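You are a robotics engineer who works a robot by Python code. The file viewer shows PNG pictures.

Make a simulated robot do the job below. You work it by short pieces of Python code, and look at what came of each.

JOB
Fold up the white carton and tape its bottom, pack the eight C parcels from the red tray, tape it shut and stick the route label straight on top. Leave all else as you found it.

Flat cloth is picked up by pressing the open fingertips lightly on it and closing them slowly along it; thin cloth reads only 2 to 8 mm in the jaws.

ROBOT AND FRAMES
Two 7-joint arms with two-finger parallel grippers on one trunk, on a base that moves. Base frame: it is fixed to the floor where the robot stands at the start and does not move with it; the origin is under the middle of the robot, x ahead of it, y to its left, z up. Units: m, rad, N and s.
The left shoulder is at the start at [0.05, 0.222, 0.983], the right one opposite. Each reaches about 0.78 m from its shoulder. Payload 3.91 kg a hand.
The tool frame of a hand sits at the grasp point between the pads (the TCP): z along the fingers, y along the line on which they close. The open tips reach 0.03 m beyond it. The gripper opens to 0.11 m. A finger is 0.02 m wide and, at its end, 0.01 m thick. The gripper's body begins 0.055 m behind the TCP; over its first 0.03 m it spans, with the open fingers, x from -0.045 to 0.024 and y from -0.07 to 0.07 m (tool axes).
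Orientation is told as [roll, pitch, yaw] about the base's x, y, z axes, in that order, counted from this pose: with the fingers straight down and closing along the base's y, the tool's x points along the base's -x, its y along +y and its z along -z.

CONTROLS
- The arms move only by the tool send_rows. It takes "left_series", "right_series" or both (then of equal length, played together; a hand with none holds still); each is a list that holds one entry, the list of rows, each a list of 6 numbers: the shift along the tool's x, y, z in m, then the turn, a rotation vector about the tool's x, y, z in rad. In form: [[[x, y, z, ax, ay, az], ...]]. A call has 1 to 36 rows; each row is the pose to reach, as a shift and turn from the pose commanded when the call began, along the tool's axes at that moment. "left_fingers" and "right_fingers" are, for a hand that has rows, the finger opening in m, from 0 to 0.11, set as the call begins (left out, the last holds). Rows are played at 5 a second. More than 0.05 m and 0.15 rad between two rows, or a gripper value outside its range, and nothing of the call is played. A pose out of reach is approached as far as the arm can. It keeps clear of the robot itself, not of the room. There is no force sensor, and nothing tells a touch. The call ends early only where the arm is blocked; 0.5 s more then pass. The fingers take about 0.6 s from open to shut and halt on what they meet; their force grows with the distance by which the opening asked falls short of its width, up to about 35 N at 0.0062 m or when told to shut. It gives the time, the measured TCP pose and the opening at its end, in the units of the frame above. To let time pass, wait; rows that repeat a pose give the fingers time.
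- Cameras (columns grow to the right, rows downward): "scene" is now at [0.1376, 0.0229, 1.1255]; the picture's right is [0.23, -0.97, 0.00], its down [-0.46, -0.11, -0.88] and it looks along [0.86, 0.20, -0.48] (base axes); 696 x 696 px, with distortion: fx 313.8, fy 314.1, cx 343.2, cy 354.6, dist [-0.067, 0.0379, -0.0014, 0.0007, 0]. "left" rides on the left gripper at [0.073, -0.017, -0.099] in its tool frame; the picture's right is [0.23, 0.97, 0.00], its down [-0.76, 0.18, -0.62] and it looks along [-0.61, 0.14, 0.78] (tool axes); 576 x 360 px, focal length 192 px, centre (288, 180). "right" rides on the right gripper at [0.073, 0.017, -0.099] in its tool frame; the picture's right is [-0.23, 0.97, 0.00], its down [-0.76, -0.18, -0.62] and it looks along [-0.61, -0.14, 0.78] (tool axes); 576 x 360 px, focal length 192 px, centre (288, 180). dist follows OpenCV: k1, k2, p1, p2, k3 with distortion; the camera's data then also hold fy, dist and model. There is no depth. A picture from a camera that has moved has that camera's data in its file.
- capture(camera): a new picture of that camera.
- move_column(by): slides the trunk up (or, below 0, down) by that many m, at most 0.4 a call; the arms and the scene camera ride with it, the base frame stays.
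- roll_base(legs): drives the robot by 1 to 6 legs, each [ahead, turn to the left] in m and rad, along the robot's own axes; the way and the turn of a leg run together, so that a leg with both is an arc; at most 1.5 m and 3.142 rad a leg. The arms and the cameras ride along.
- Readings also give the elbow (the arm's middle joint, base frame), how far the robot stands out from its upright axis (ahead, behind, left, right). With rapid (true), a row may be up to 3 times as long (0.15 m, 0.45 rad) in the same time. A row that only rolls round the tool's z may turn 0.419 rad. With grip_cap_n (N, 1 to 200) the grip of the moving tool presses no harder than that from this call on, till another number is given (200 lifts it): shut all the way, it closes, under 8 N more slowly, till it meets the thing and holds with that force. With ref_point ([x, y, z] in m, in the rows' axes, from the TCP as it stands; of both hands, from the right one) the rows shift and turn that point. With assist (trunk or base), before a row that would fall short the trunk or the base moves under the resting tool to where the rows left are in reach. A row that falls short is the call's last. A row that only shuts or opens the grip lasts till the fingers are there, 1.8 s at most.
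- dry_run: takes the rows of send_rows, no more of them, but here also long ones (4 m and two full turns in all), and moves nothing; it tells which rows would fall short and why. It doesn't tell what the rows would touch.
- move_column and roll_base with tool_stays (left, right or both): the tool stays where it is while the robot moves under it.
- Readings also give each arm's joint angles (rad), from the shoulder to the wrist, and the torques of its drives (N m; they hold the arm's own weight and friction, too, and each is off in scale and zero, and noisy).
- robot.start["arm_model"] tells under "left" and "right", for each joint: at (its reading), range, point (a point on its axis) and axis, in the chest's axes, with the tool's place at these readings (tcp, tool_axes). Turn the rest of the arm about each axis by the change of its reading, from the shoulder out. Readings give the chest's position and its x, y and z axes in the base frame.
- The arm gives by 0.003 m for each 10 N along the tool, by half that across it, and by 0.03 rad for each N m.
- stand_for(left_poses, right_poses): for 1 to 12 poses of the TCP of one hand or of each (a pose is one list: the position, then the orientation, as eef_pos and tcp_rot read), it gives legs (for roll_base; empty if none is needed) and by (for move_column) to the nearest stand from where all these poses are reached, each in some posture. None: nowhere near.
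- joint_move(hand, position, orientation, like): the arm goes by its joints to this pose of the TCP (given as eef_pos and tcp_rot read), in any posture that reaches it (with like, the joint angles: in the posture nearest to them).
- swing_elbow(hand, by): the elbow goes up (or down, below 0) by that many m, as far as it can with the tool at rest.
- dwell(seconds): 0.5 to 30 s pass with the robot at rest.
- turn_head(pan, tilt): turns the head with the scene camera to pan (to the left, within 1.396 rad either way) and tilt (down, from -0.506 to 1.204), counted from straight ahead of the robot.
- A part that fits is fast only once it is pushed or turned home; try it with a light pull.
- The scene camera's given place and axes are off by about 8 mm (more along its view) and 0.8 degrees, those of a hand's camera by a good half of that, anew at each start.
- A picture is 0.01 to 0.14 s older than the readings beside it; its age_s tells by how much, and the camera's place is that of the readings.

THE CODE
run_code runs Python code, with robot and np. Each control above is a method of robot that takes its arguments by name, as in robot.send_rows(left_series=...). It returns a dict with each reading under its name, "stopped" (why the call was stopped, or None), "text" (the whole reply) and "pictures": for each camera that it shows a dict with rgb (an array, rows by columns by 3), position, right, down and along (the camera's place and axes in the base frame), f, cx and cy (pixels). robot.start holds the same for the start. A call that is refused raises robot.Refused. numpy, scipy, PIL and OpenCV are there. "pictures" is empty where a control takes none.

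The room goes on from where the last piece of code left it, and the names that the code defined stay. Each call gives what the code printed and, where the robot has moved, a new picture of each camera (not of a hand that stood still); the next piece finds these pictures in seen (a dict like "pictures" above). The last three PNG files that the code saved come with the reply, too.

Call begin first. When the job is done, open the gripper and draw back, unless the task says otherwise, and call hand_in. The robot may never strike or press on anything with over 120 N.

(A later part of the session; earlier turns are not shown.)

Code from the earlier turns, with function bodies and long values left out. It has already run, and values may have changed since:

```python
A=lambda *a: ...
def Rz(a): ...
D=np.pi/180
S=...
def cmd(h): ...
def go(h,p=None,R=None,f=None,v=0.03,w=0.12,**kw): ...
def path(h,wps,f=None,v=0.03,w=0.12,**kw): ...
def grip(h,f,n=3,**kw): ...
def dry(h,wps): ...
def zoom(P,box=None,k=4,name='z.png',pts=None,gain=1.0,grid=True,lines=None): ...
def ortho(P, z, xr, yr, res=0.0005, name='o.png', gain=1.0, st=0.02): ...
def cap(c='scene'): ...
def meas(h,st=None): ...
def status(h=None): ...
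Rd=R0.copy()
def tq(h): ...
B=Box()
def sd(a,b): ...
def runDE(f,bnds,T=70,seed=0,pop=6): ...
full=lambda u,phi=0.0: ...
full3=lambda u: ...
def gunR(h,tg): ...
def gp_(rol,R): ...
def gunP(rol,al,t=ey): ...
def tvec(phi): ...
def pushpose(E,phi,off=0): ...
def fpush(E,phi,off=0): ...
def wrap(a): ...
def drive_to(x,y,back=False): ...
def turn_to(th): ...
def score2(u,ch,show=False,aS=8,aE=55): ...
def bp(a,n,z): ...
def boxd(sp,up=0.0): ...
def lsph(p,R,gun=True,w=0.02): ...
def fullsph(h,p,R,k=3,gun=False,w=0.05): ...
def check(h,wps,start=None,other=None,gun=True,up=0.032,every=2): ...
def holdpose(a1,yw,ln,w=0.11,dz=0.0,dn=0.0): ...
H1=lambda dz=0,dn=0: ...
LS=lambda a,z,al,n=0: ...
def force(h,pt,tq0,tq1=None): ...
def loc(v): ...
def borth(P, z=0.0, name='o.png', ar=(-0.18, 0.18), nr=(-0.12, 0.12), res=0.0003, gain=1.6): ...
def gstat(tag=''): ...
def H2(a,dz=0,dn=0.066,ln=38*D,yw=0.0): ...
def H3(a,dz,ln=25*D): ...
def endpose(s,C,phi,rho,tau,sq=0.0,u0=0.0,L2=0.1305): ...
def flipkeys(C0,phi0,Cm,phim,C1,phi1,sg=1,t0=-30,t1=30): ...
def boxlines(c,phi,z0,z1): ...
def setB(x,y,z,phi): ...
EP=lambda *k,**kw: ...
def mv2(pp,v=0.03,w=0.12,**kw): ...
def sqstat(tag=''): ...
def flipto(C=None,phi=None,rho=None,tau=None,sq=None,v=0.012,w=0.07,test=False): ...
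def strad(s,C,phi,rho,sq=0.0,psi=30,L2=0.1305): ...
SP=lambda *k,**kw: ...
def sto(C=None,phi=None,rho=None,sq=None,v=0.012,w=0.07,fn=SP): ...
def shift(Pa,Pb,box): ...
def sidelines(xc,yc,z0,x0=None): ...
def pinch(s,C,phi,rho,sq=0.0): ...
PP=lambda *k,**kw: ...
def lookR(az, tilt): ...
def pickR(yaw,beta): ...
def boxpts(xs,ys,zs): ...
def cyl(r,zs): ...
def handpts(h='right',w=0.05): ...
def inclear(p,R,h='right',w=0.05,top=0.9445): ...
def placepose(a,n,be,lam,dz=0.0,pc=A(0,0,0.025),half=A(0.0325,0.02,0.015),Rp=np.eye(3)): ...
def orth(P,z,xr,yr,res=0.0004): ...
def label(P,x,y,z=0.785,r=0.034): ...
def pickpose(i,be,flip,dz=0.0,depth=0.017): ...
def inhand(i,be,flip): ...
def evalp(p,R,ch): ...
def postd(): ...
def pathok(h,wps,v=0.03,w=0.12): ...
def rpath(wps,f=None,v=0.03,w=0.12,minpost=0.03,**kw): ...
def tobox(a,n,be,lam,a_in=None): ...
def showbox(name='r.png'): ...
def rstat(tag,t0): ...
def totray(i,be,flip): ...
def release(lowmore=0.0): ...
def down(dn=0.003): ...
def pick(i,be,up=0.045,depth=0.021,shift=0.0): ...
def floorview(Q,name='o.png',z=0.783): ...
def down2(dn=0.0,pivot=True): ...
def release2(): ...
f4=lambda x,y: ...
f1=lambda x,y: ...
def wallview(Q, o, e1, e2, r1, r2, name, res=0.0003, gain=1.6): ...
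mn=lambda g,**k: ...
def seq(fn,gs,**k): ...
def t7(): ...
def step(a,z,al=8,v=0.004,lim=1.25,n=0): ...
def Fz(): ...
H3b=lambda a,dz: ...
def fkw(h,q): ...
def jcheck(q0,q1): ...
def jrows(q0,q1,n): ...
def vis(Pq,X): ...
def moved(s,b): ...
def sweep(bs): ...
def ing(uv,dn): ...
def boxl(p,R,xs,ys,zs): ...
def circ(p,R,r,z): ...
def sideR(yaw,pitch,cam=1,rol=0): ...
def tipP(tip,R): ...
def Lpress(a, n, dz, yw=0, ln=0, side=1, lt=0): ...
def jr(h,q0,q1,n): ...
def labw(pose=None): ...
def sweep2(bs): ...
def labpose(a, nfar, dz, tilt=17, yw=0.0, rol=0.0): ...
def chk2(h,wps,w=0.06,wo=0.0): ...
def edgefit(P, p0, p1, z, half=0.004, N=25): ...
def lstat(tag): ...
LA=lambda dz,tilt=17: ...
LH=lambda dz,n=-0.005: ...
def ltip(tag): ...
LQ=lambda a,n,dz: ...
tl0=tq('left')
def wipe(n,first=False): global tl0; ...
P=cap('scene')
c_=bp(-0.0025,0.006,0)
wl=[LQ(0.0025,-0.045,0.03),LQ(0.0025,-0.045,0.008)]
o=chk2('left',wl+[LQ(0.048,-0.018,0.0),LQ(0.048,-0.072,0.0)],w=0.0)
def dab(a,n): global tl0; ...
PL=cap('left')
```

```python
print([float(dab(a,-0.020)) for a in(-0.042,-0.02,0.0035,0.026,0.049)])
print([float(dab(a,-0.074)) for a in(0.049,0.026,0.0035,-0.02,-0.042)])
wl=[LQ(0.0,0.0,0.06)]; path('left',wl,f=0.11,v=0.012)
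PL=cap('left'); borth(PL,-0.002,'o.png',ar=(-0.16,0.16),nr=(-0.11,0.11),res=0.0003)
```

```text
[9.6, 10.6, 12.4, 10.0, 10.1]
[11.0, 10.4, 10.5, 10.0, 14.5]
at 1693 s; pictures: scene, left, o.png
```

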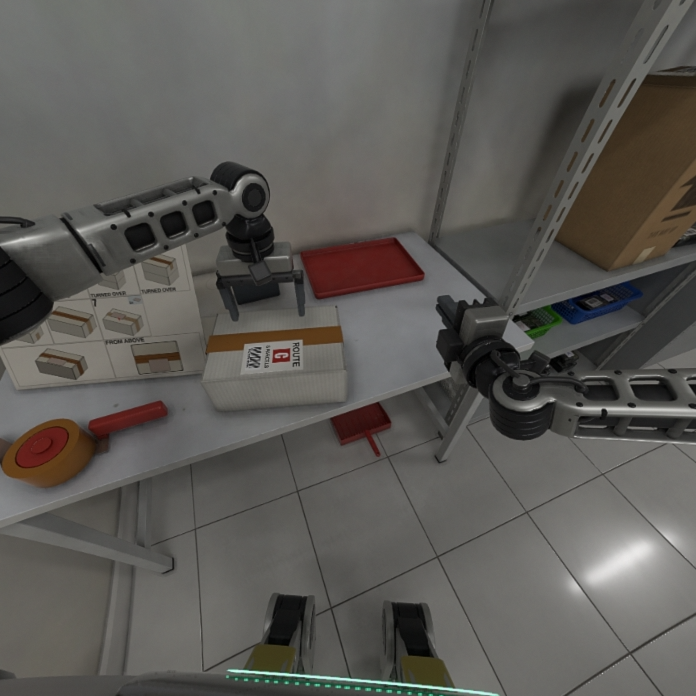

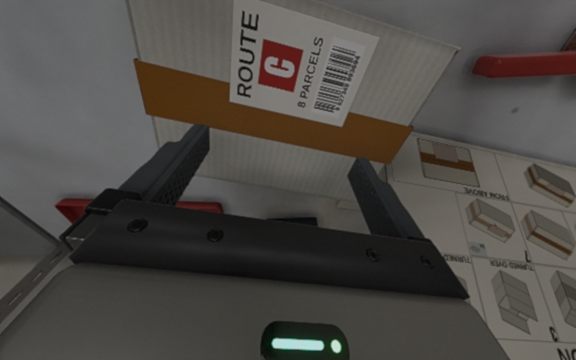

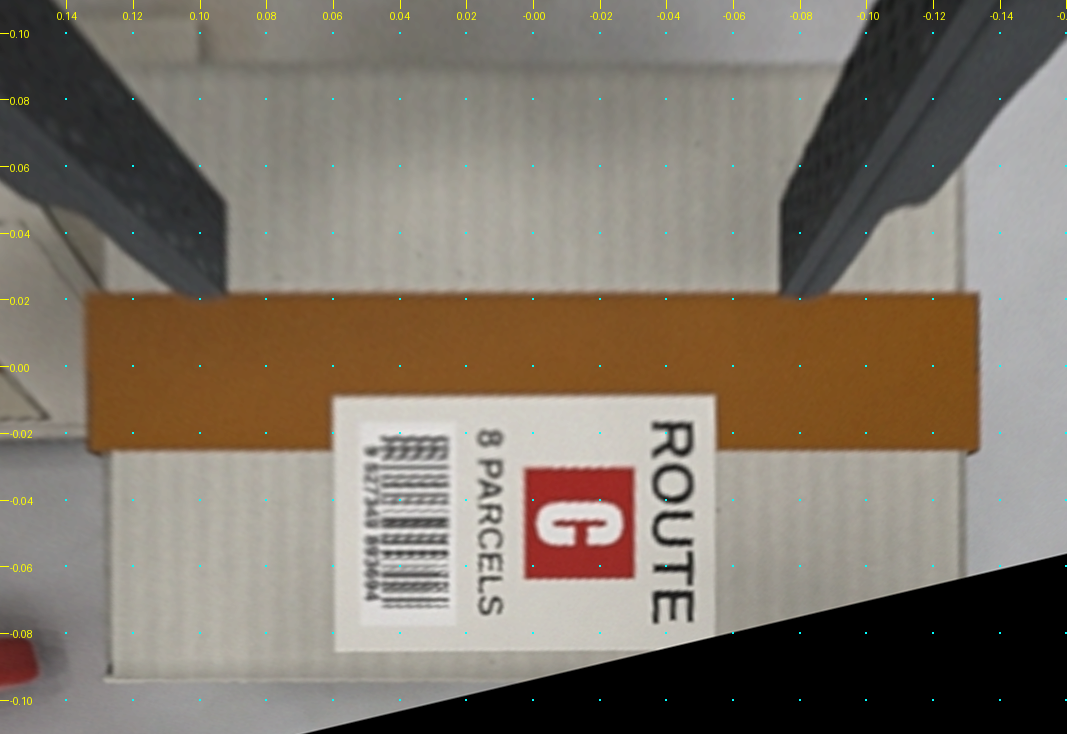

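```python
go('left',*LQ(0.0,0.012,0.02),f=0.08,v=0.01); go('left',*LQ(0.0,0.012,0.006),v=0.005); tl0=tq('left')
for dz in(-0.001,-0.004,-0.006,-0.0075):
    go('left',*LQ(0.0,0.012,dz),v=0.002); F=ltip(dz)
    if F[2]>11: break
c0=B.c.copy(); ph0=B.phi
setB(c0[0]+0.002,c0[1]-0.03,0.8565,ph0-0.04); path('left',[LQ(0.0,0.012,dz)],v=0.003,w=0.02); ltip('moved')
PL=cap('left'); borth(PL,-0.002,'o.png',ar=(-0.16,0.16),nr=(-0.11,0.06),res=0.0003)
```

```text
-0.001 tip [ 0.0015  0.0109 -0.0012] F [-0.1  0.1  0.8]
-0.004 tip [ 0.0014  0.0113 -0.0014] F [ 0.7 -3.   5.9]
-0.006 tip [ 0.0013  0.0113 -0.0014] F [ 2.4 -0.8  7.2]
-0.0075 tip [ 0.0013  0.0113 -0.0014] F [ 2.6 -2.1 11.6]
moved tip [ 0.0018  0.0137 -0.0017] F [ 3.7 -2.1 12.6]
at 1700 s; pictures: scene, left, o.png
```

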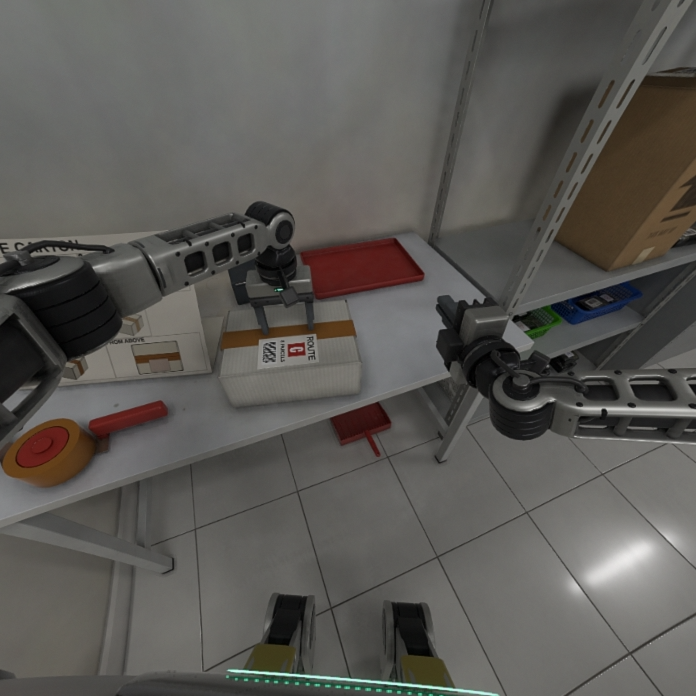

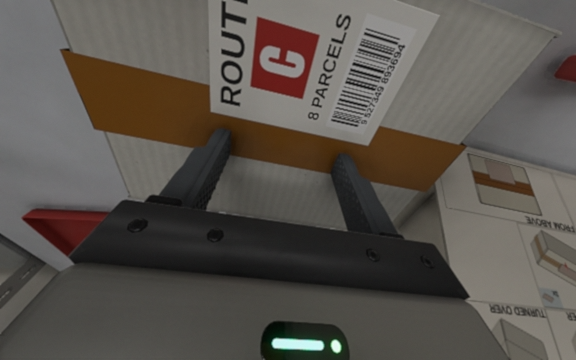

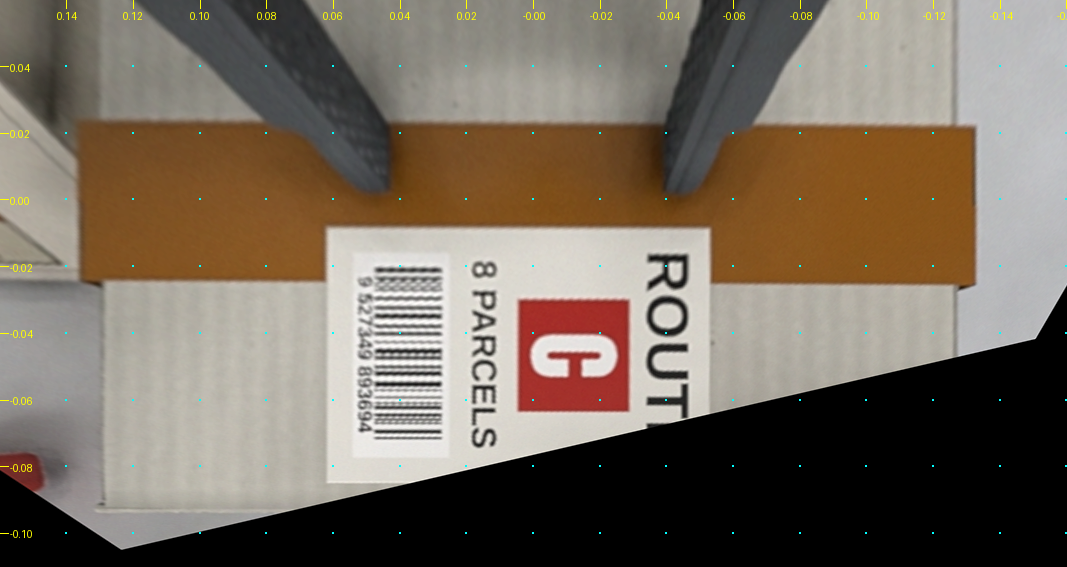

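```python
setB(0.708,-0.095,0.8565,0.06); wl=[LQ(0.0,0.012,dz)]
if 'every' in dry('left',wl)['text']: path('left',wl,v=0.003,w=0.015)
ltip('moved')
go('left',*LQ(0.0,0.012,0.01),v=0.003); go('left',*LQ(0.0,-0.02,0.09),f=0.11,v=0.012)
PL=cap('left'); borth(PL,-0.002,'o.png',ar=(-0.16,0.16),nr=(-0.12,0.12),res=0.0003)
print('tape far edge',edgefit(PL,(-0.06,0.024),(0.06,0.024),-0.002,0.007))
print('label far edge',edgefit(PL,(-0.045,-0.008),(0.05,-0.008),-0.002,0.005))
print('label ends',edgefit(PL,(0.061,-0.03),(0.061,-0.078),-0.002,0.004),edgefit(PL,(-0.054,-0.03),(-0.054,-0.078),-0.002,0.003))
```

```text
every row is in reach
moved tip [ 0.0027  0.0123 -0.0023] F [ 4.6 -2.7 12.7]
tape far edge (np.float64(0.0239), np.float64(2.12))
label far edge (np.float64(-0.0069), np.float64(1.96))
label ends (np.float64(0.0639), np.float64(0.36)) (np.float64(-0.053), np.float64(2.93))
at 1707 s; pictures: scene, left, o.png
```

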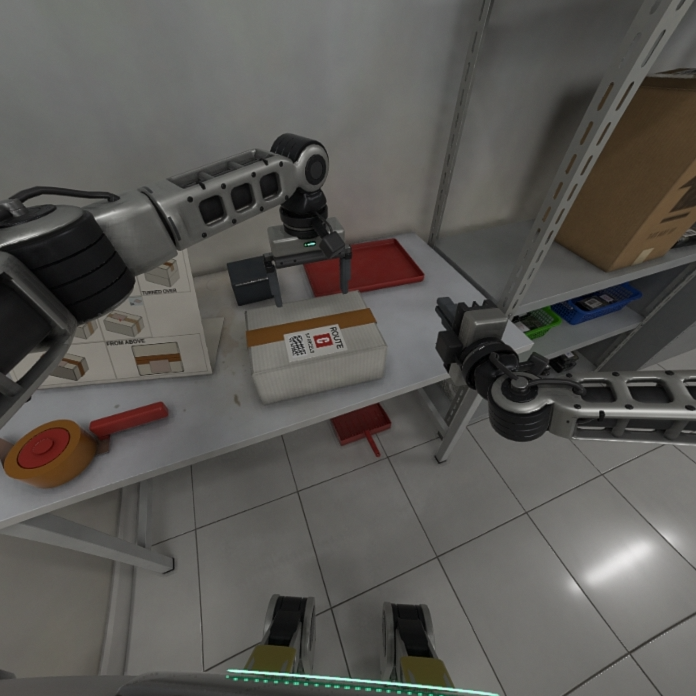

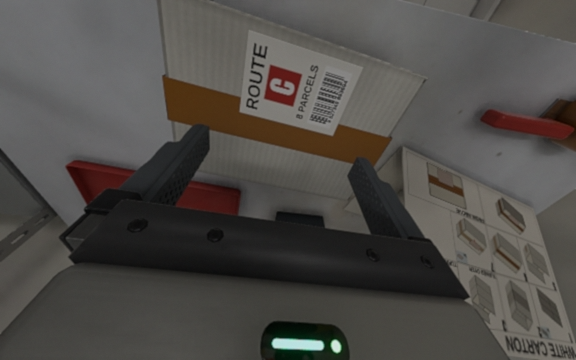

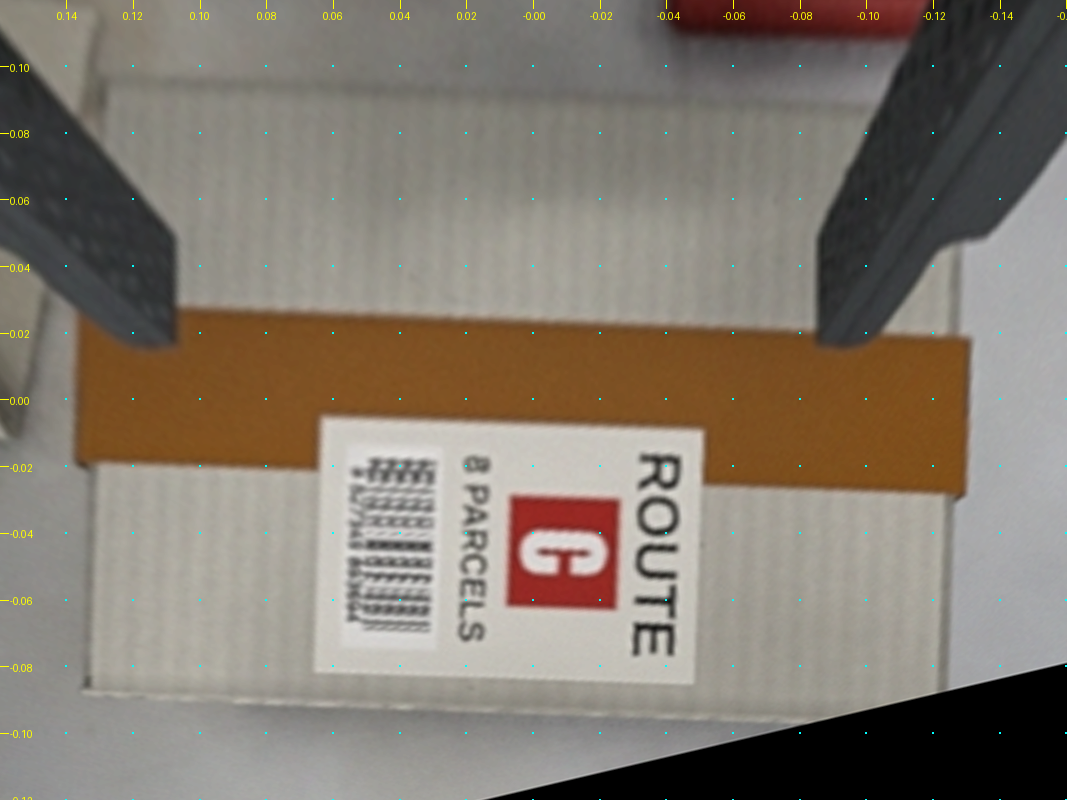

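```python
wl=[(A(0.64,-0.02,1.03),cmd('left')[1]),(A(0.53,0.16,1.05),Rz(-20*D)@Rd)]; o=chk2('left',wl,w=0.11)
if o[:,1:].min()>0.03 and 'every' in dry('left',wl)['text']: path('left',wl,f=0.11,v=0.025,w=0.08)
wr=[(A(0.52,-0.33,1.0),cmd('right')[1])]; chk2('right',wr,w=0.11,wo=0.11); rpath(wr,f=0.11,v=0.02,grip_cap_n=200)
Pr_=cap('right'); zoom(Pr_,(300,40,560,260),4,'r.png',gain=1.6)
Pl_=cap('left')
robot.dwell(seconds=3)
P=cap('scene'); ortho(P,0.7505,(0.54,1.18),(-0.62,0.6),res=0.001,name='o1.png',gain=1.4,st=0.05); ortho(S.Pstart,0.7505,(0.54,1.18),(-0.62,0.6),res=0.001,name='o2.png',gain=1.4,st=0.05); status()
```

```text
left margin,other,box,card [0.255 0.159 0.097 0.179] [16  0  0  1] 17
every row is in reach
right margin,other,box,card [0.385 0.314 0.105 0.472] [1 0 0 0] 4
left p [0.5312 0.1607 1.0484] z [-0. -0. -1.] y [ 0.34  0.94 -0.  ] w 0.1101 err mm [ 1.2  0.7 -1.6] deg [-0.1  0.1 -0.1] 
   q [1.517, 1.203, -1.271, 2.255, 1.719, -1.777, 1.136] elb [0.49  0.441 1.173] tq [7.69, -0.7, 5.56, -0.69, 0.14, 0.01, 0.08]
right p [ 0.5212 -0.3296  1.0019] z [ 0.97 -0.2  -0.14] y [-0.14  0.03 -0.99] w 0.1099 err mm [1.2 0.4 1.9] deg [-0.1  0.3  0.1] 
   q [1.353, 1.056, -1.874, 2.117, -0.456, -0.923, 0.335] elb [ 0.122 -0.453  1.135] tq [13.16, 1.27, 3.94, 0.97, -0.81, -0.33, 0.03]
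t 1711.4 base [ 0.1299  0.061  -0.417 ] chest z 1.1754
at 1714 s; pictures: scene, right, left, r.png, o1.png, o2.png
```

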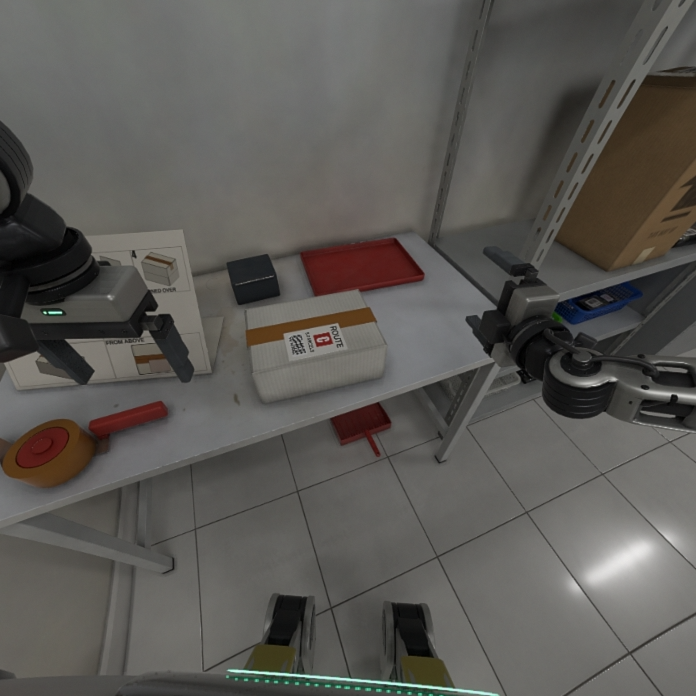

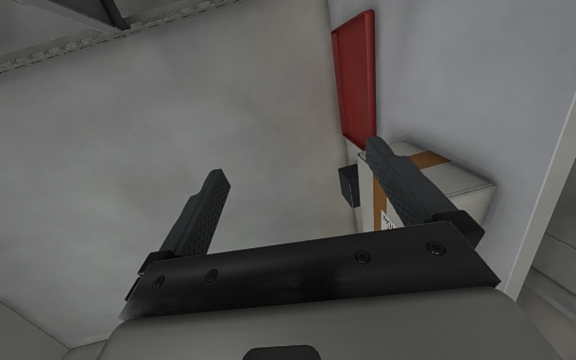

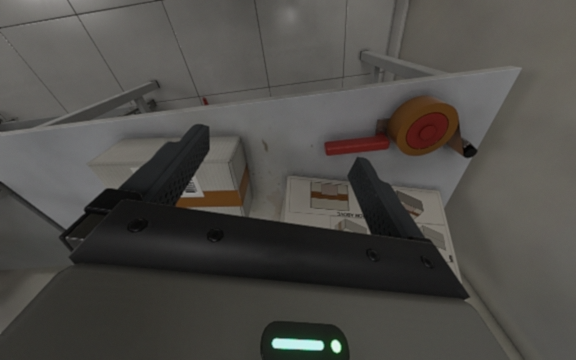

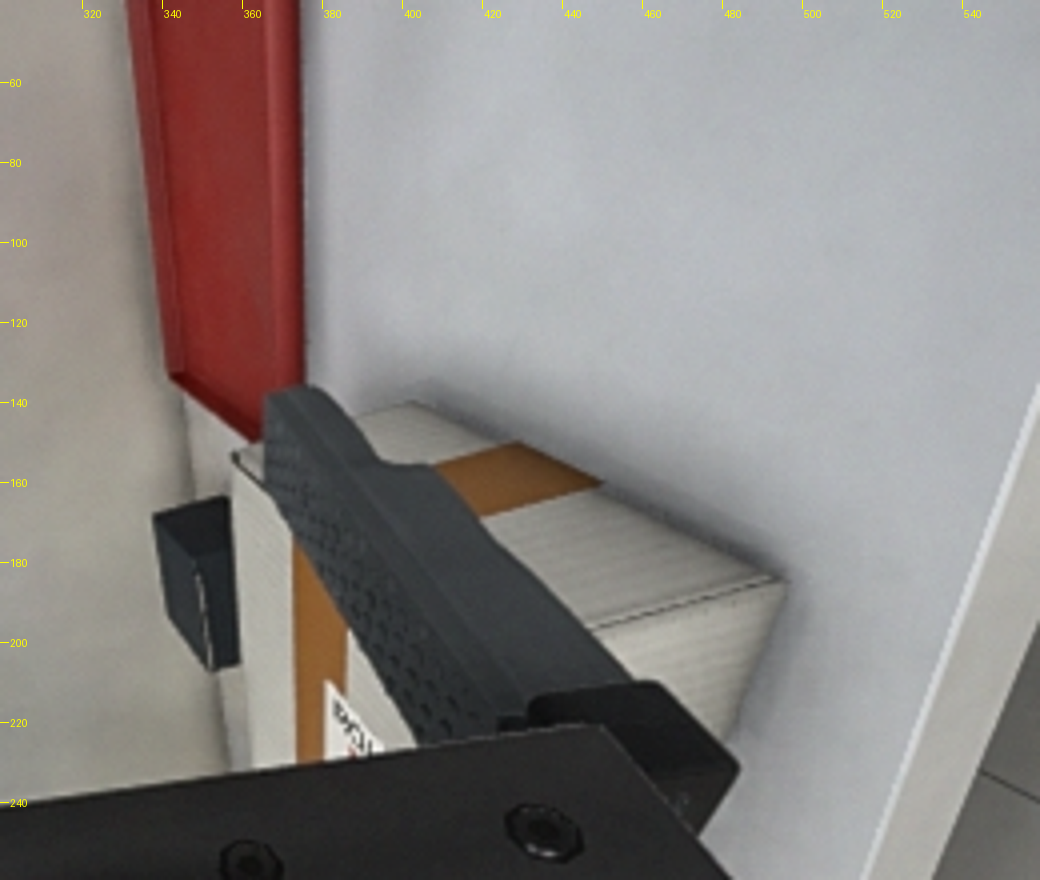

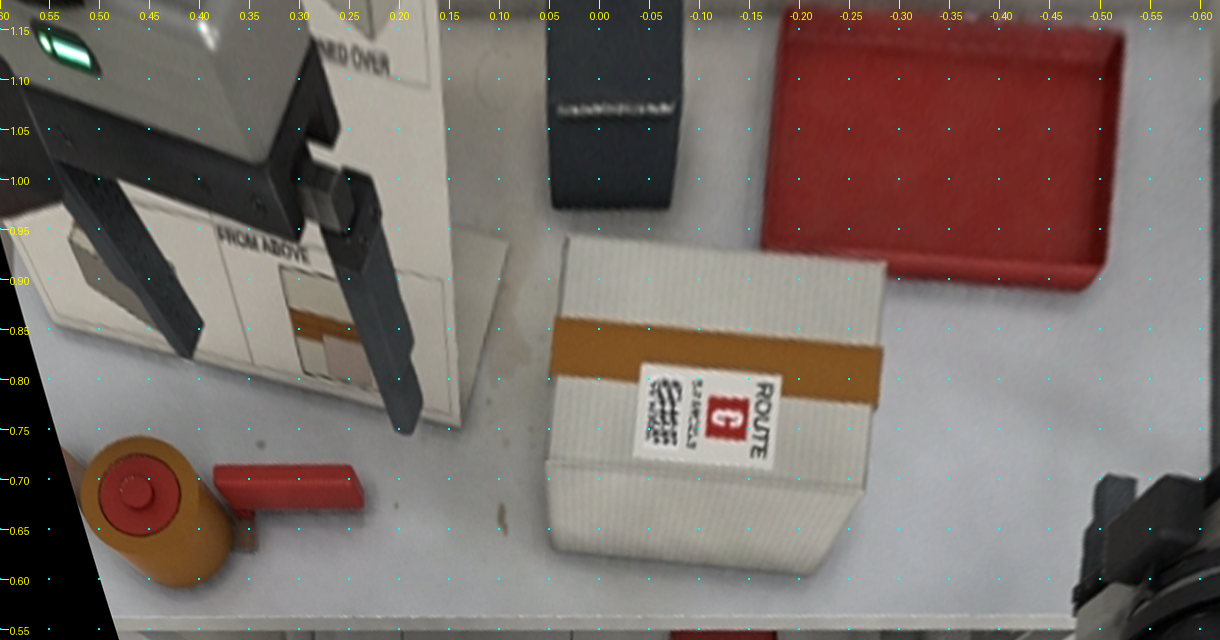

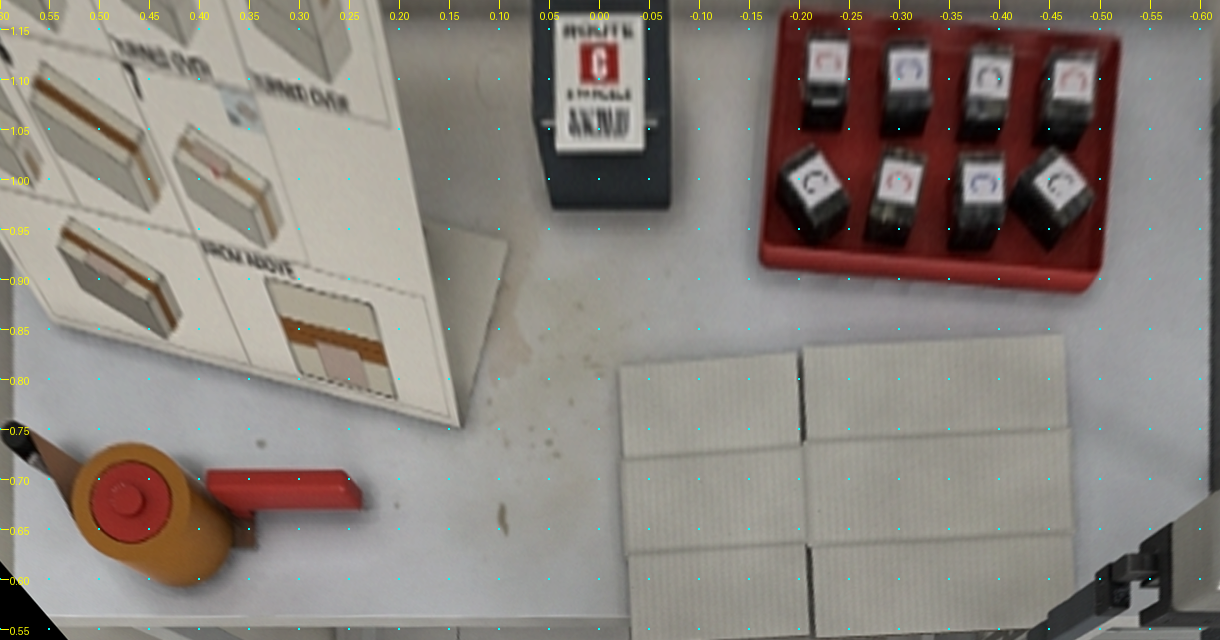

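Request:
hand_in()

```text
Handed in.
```

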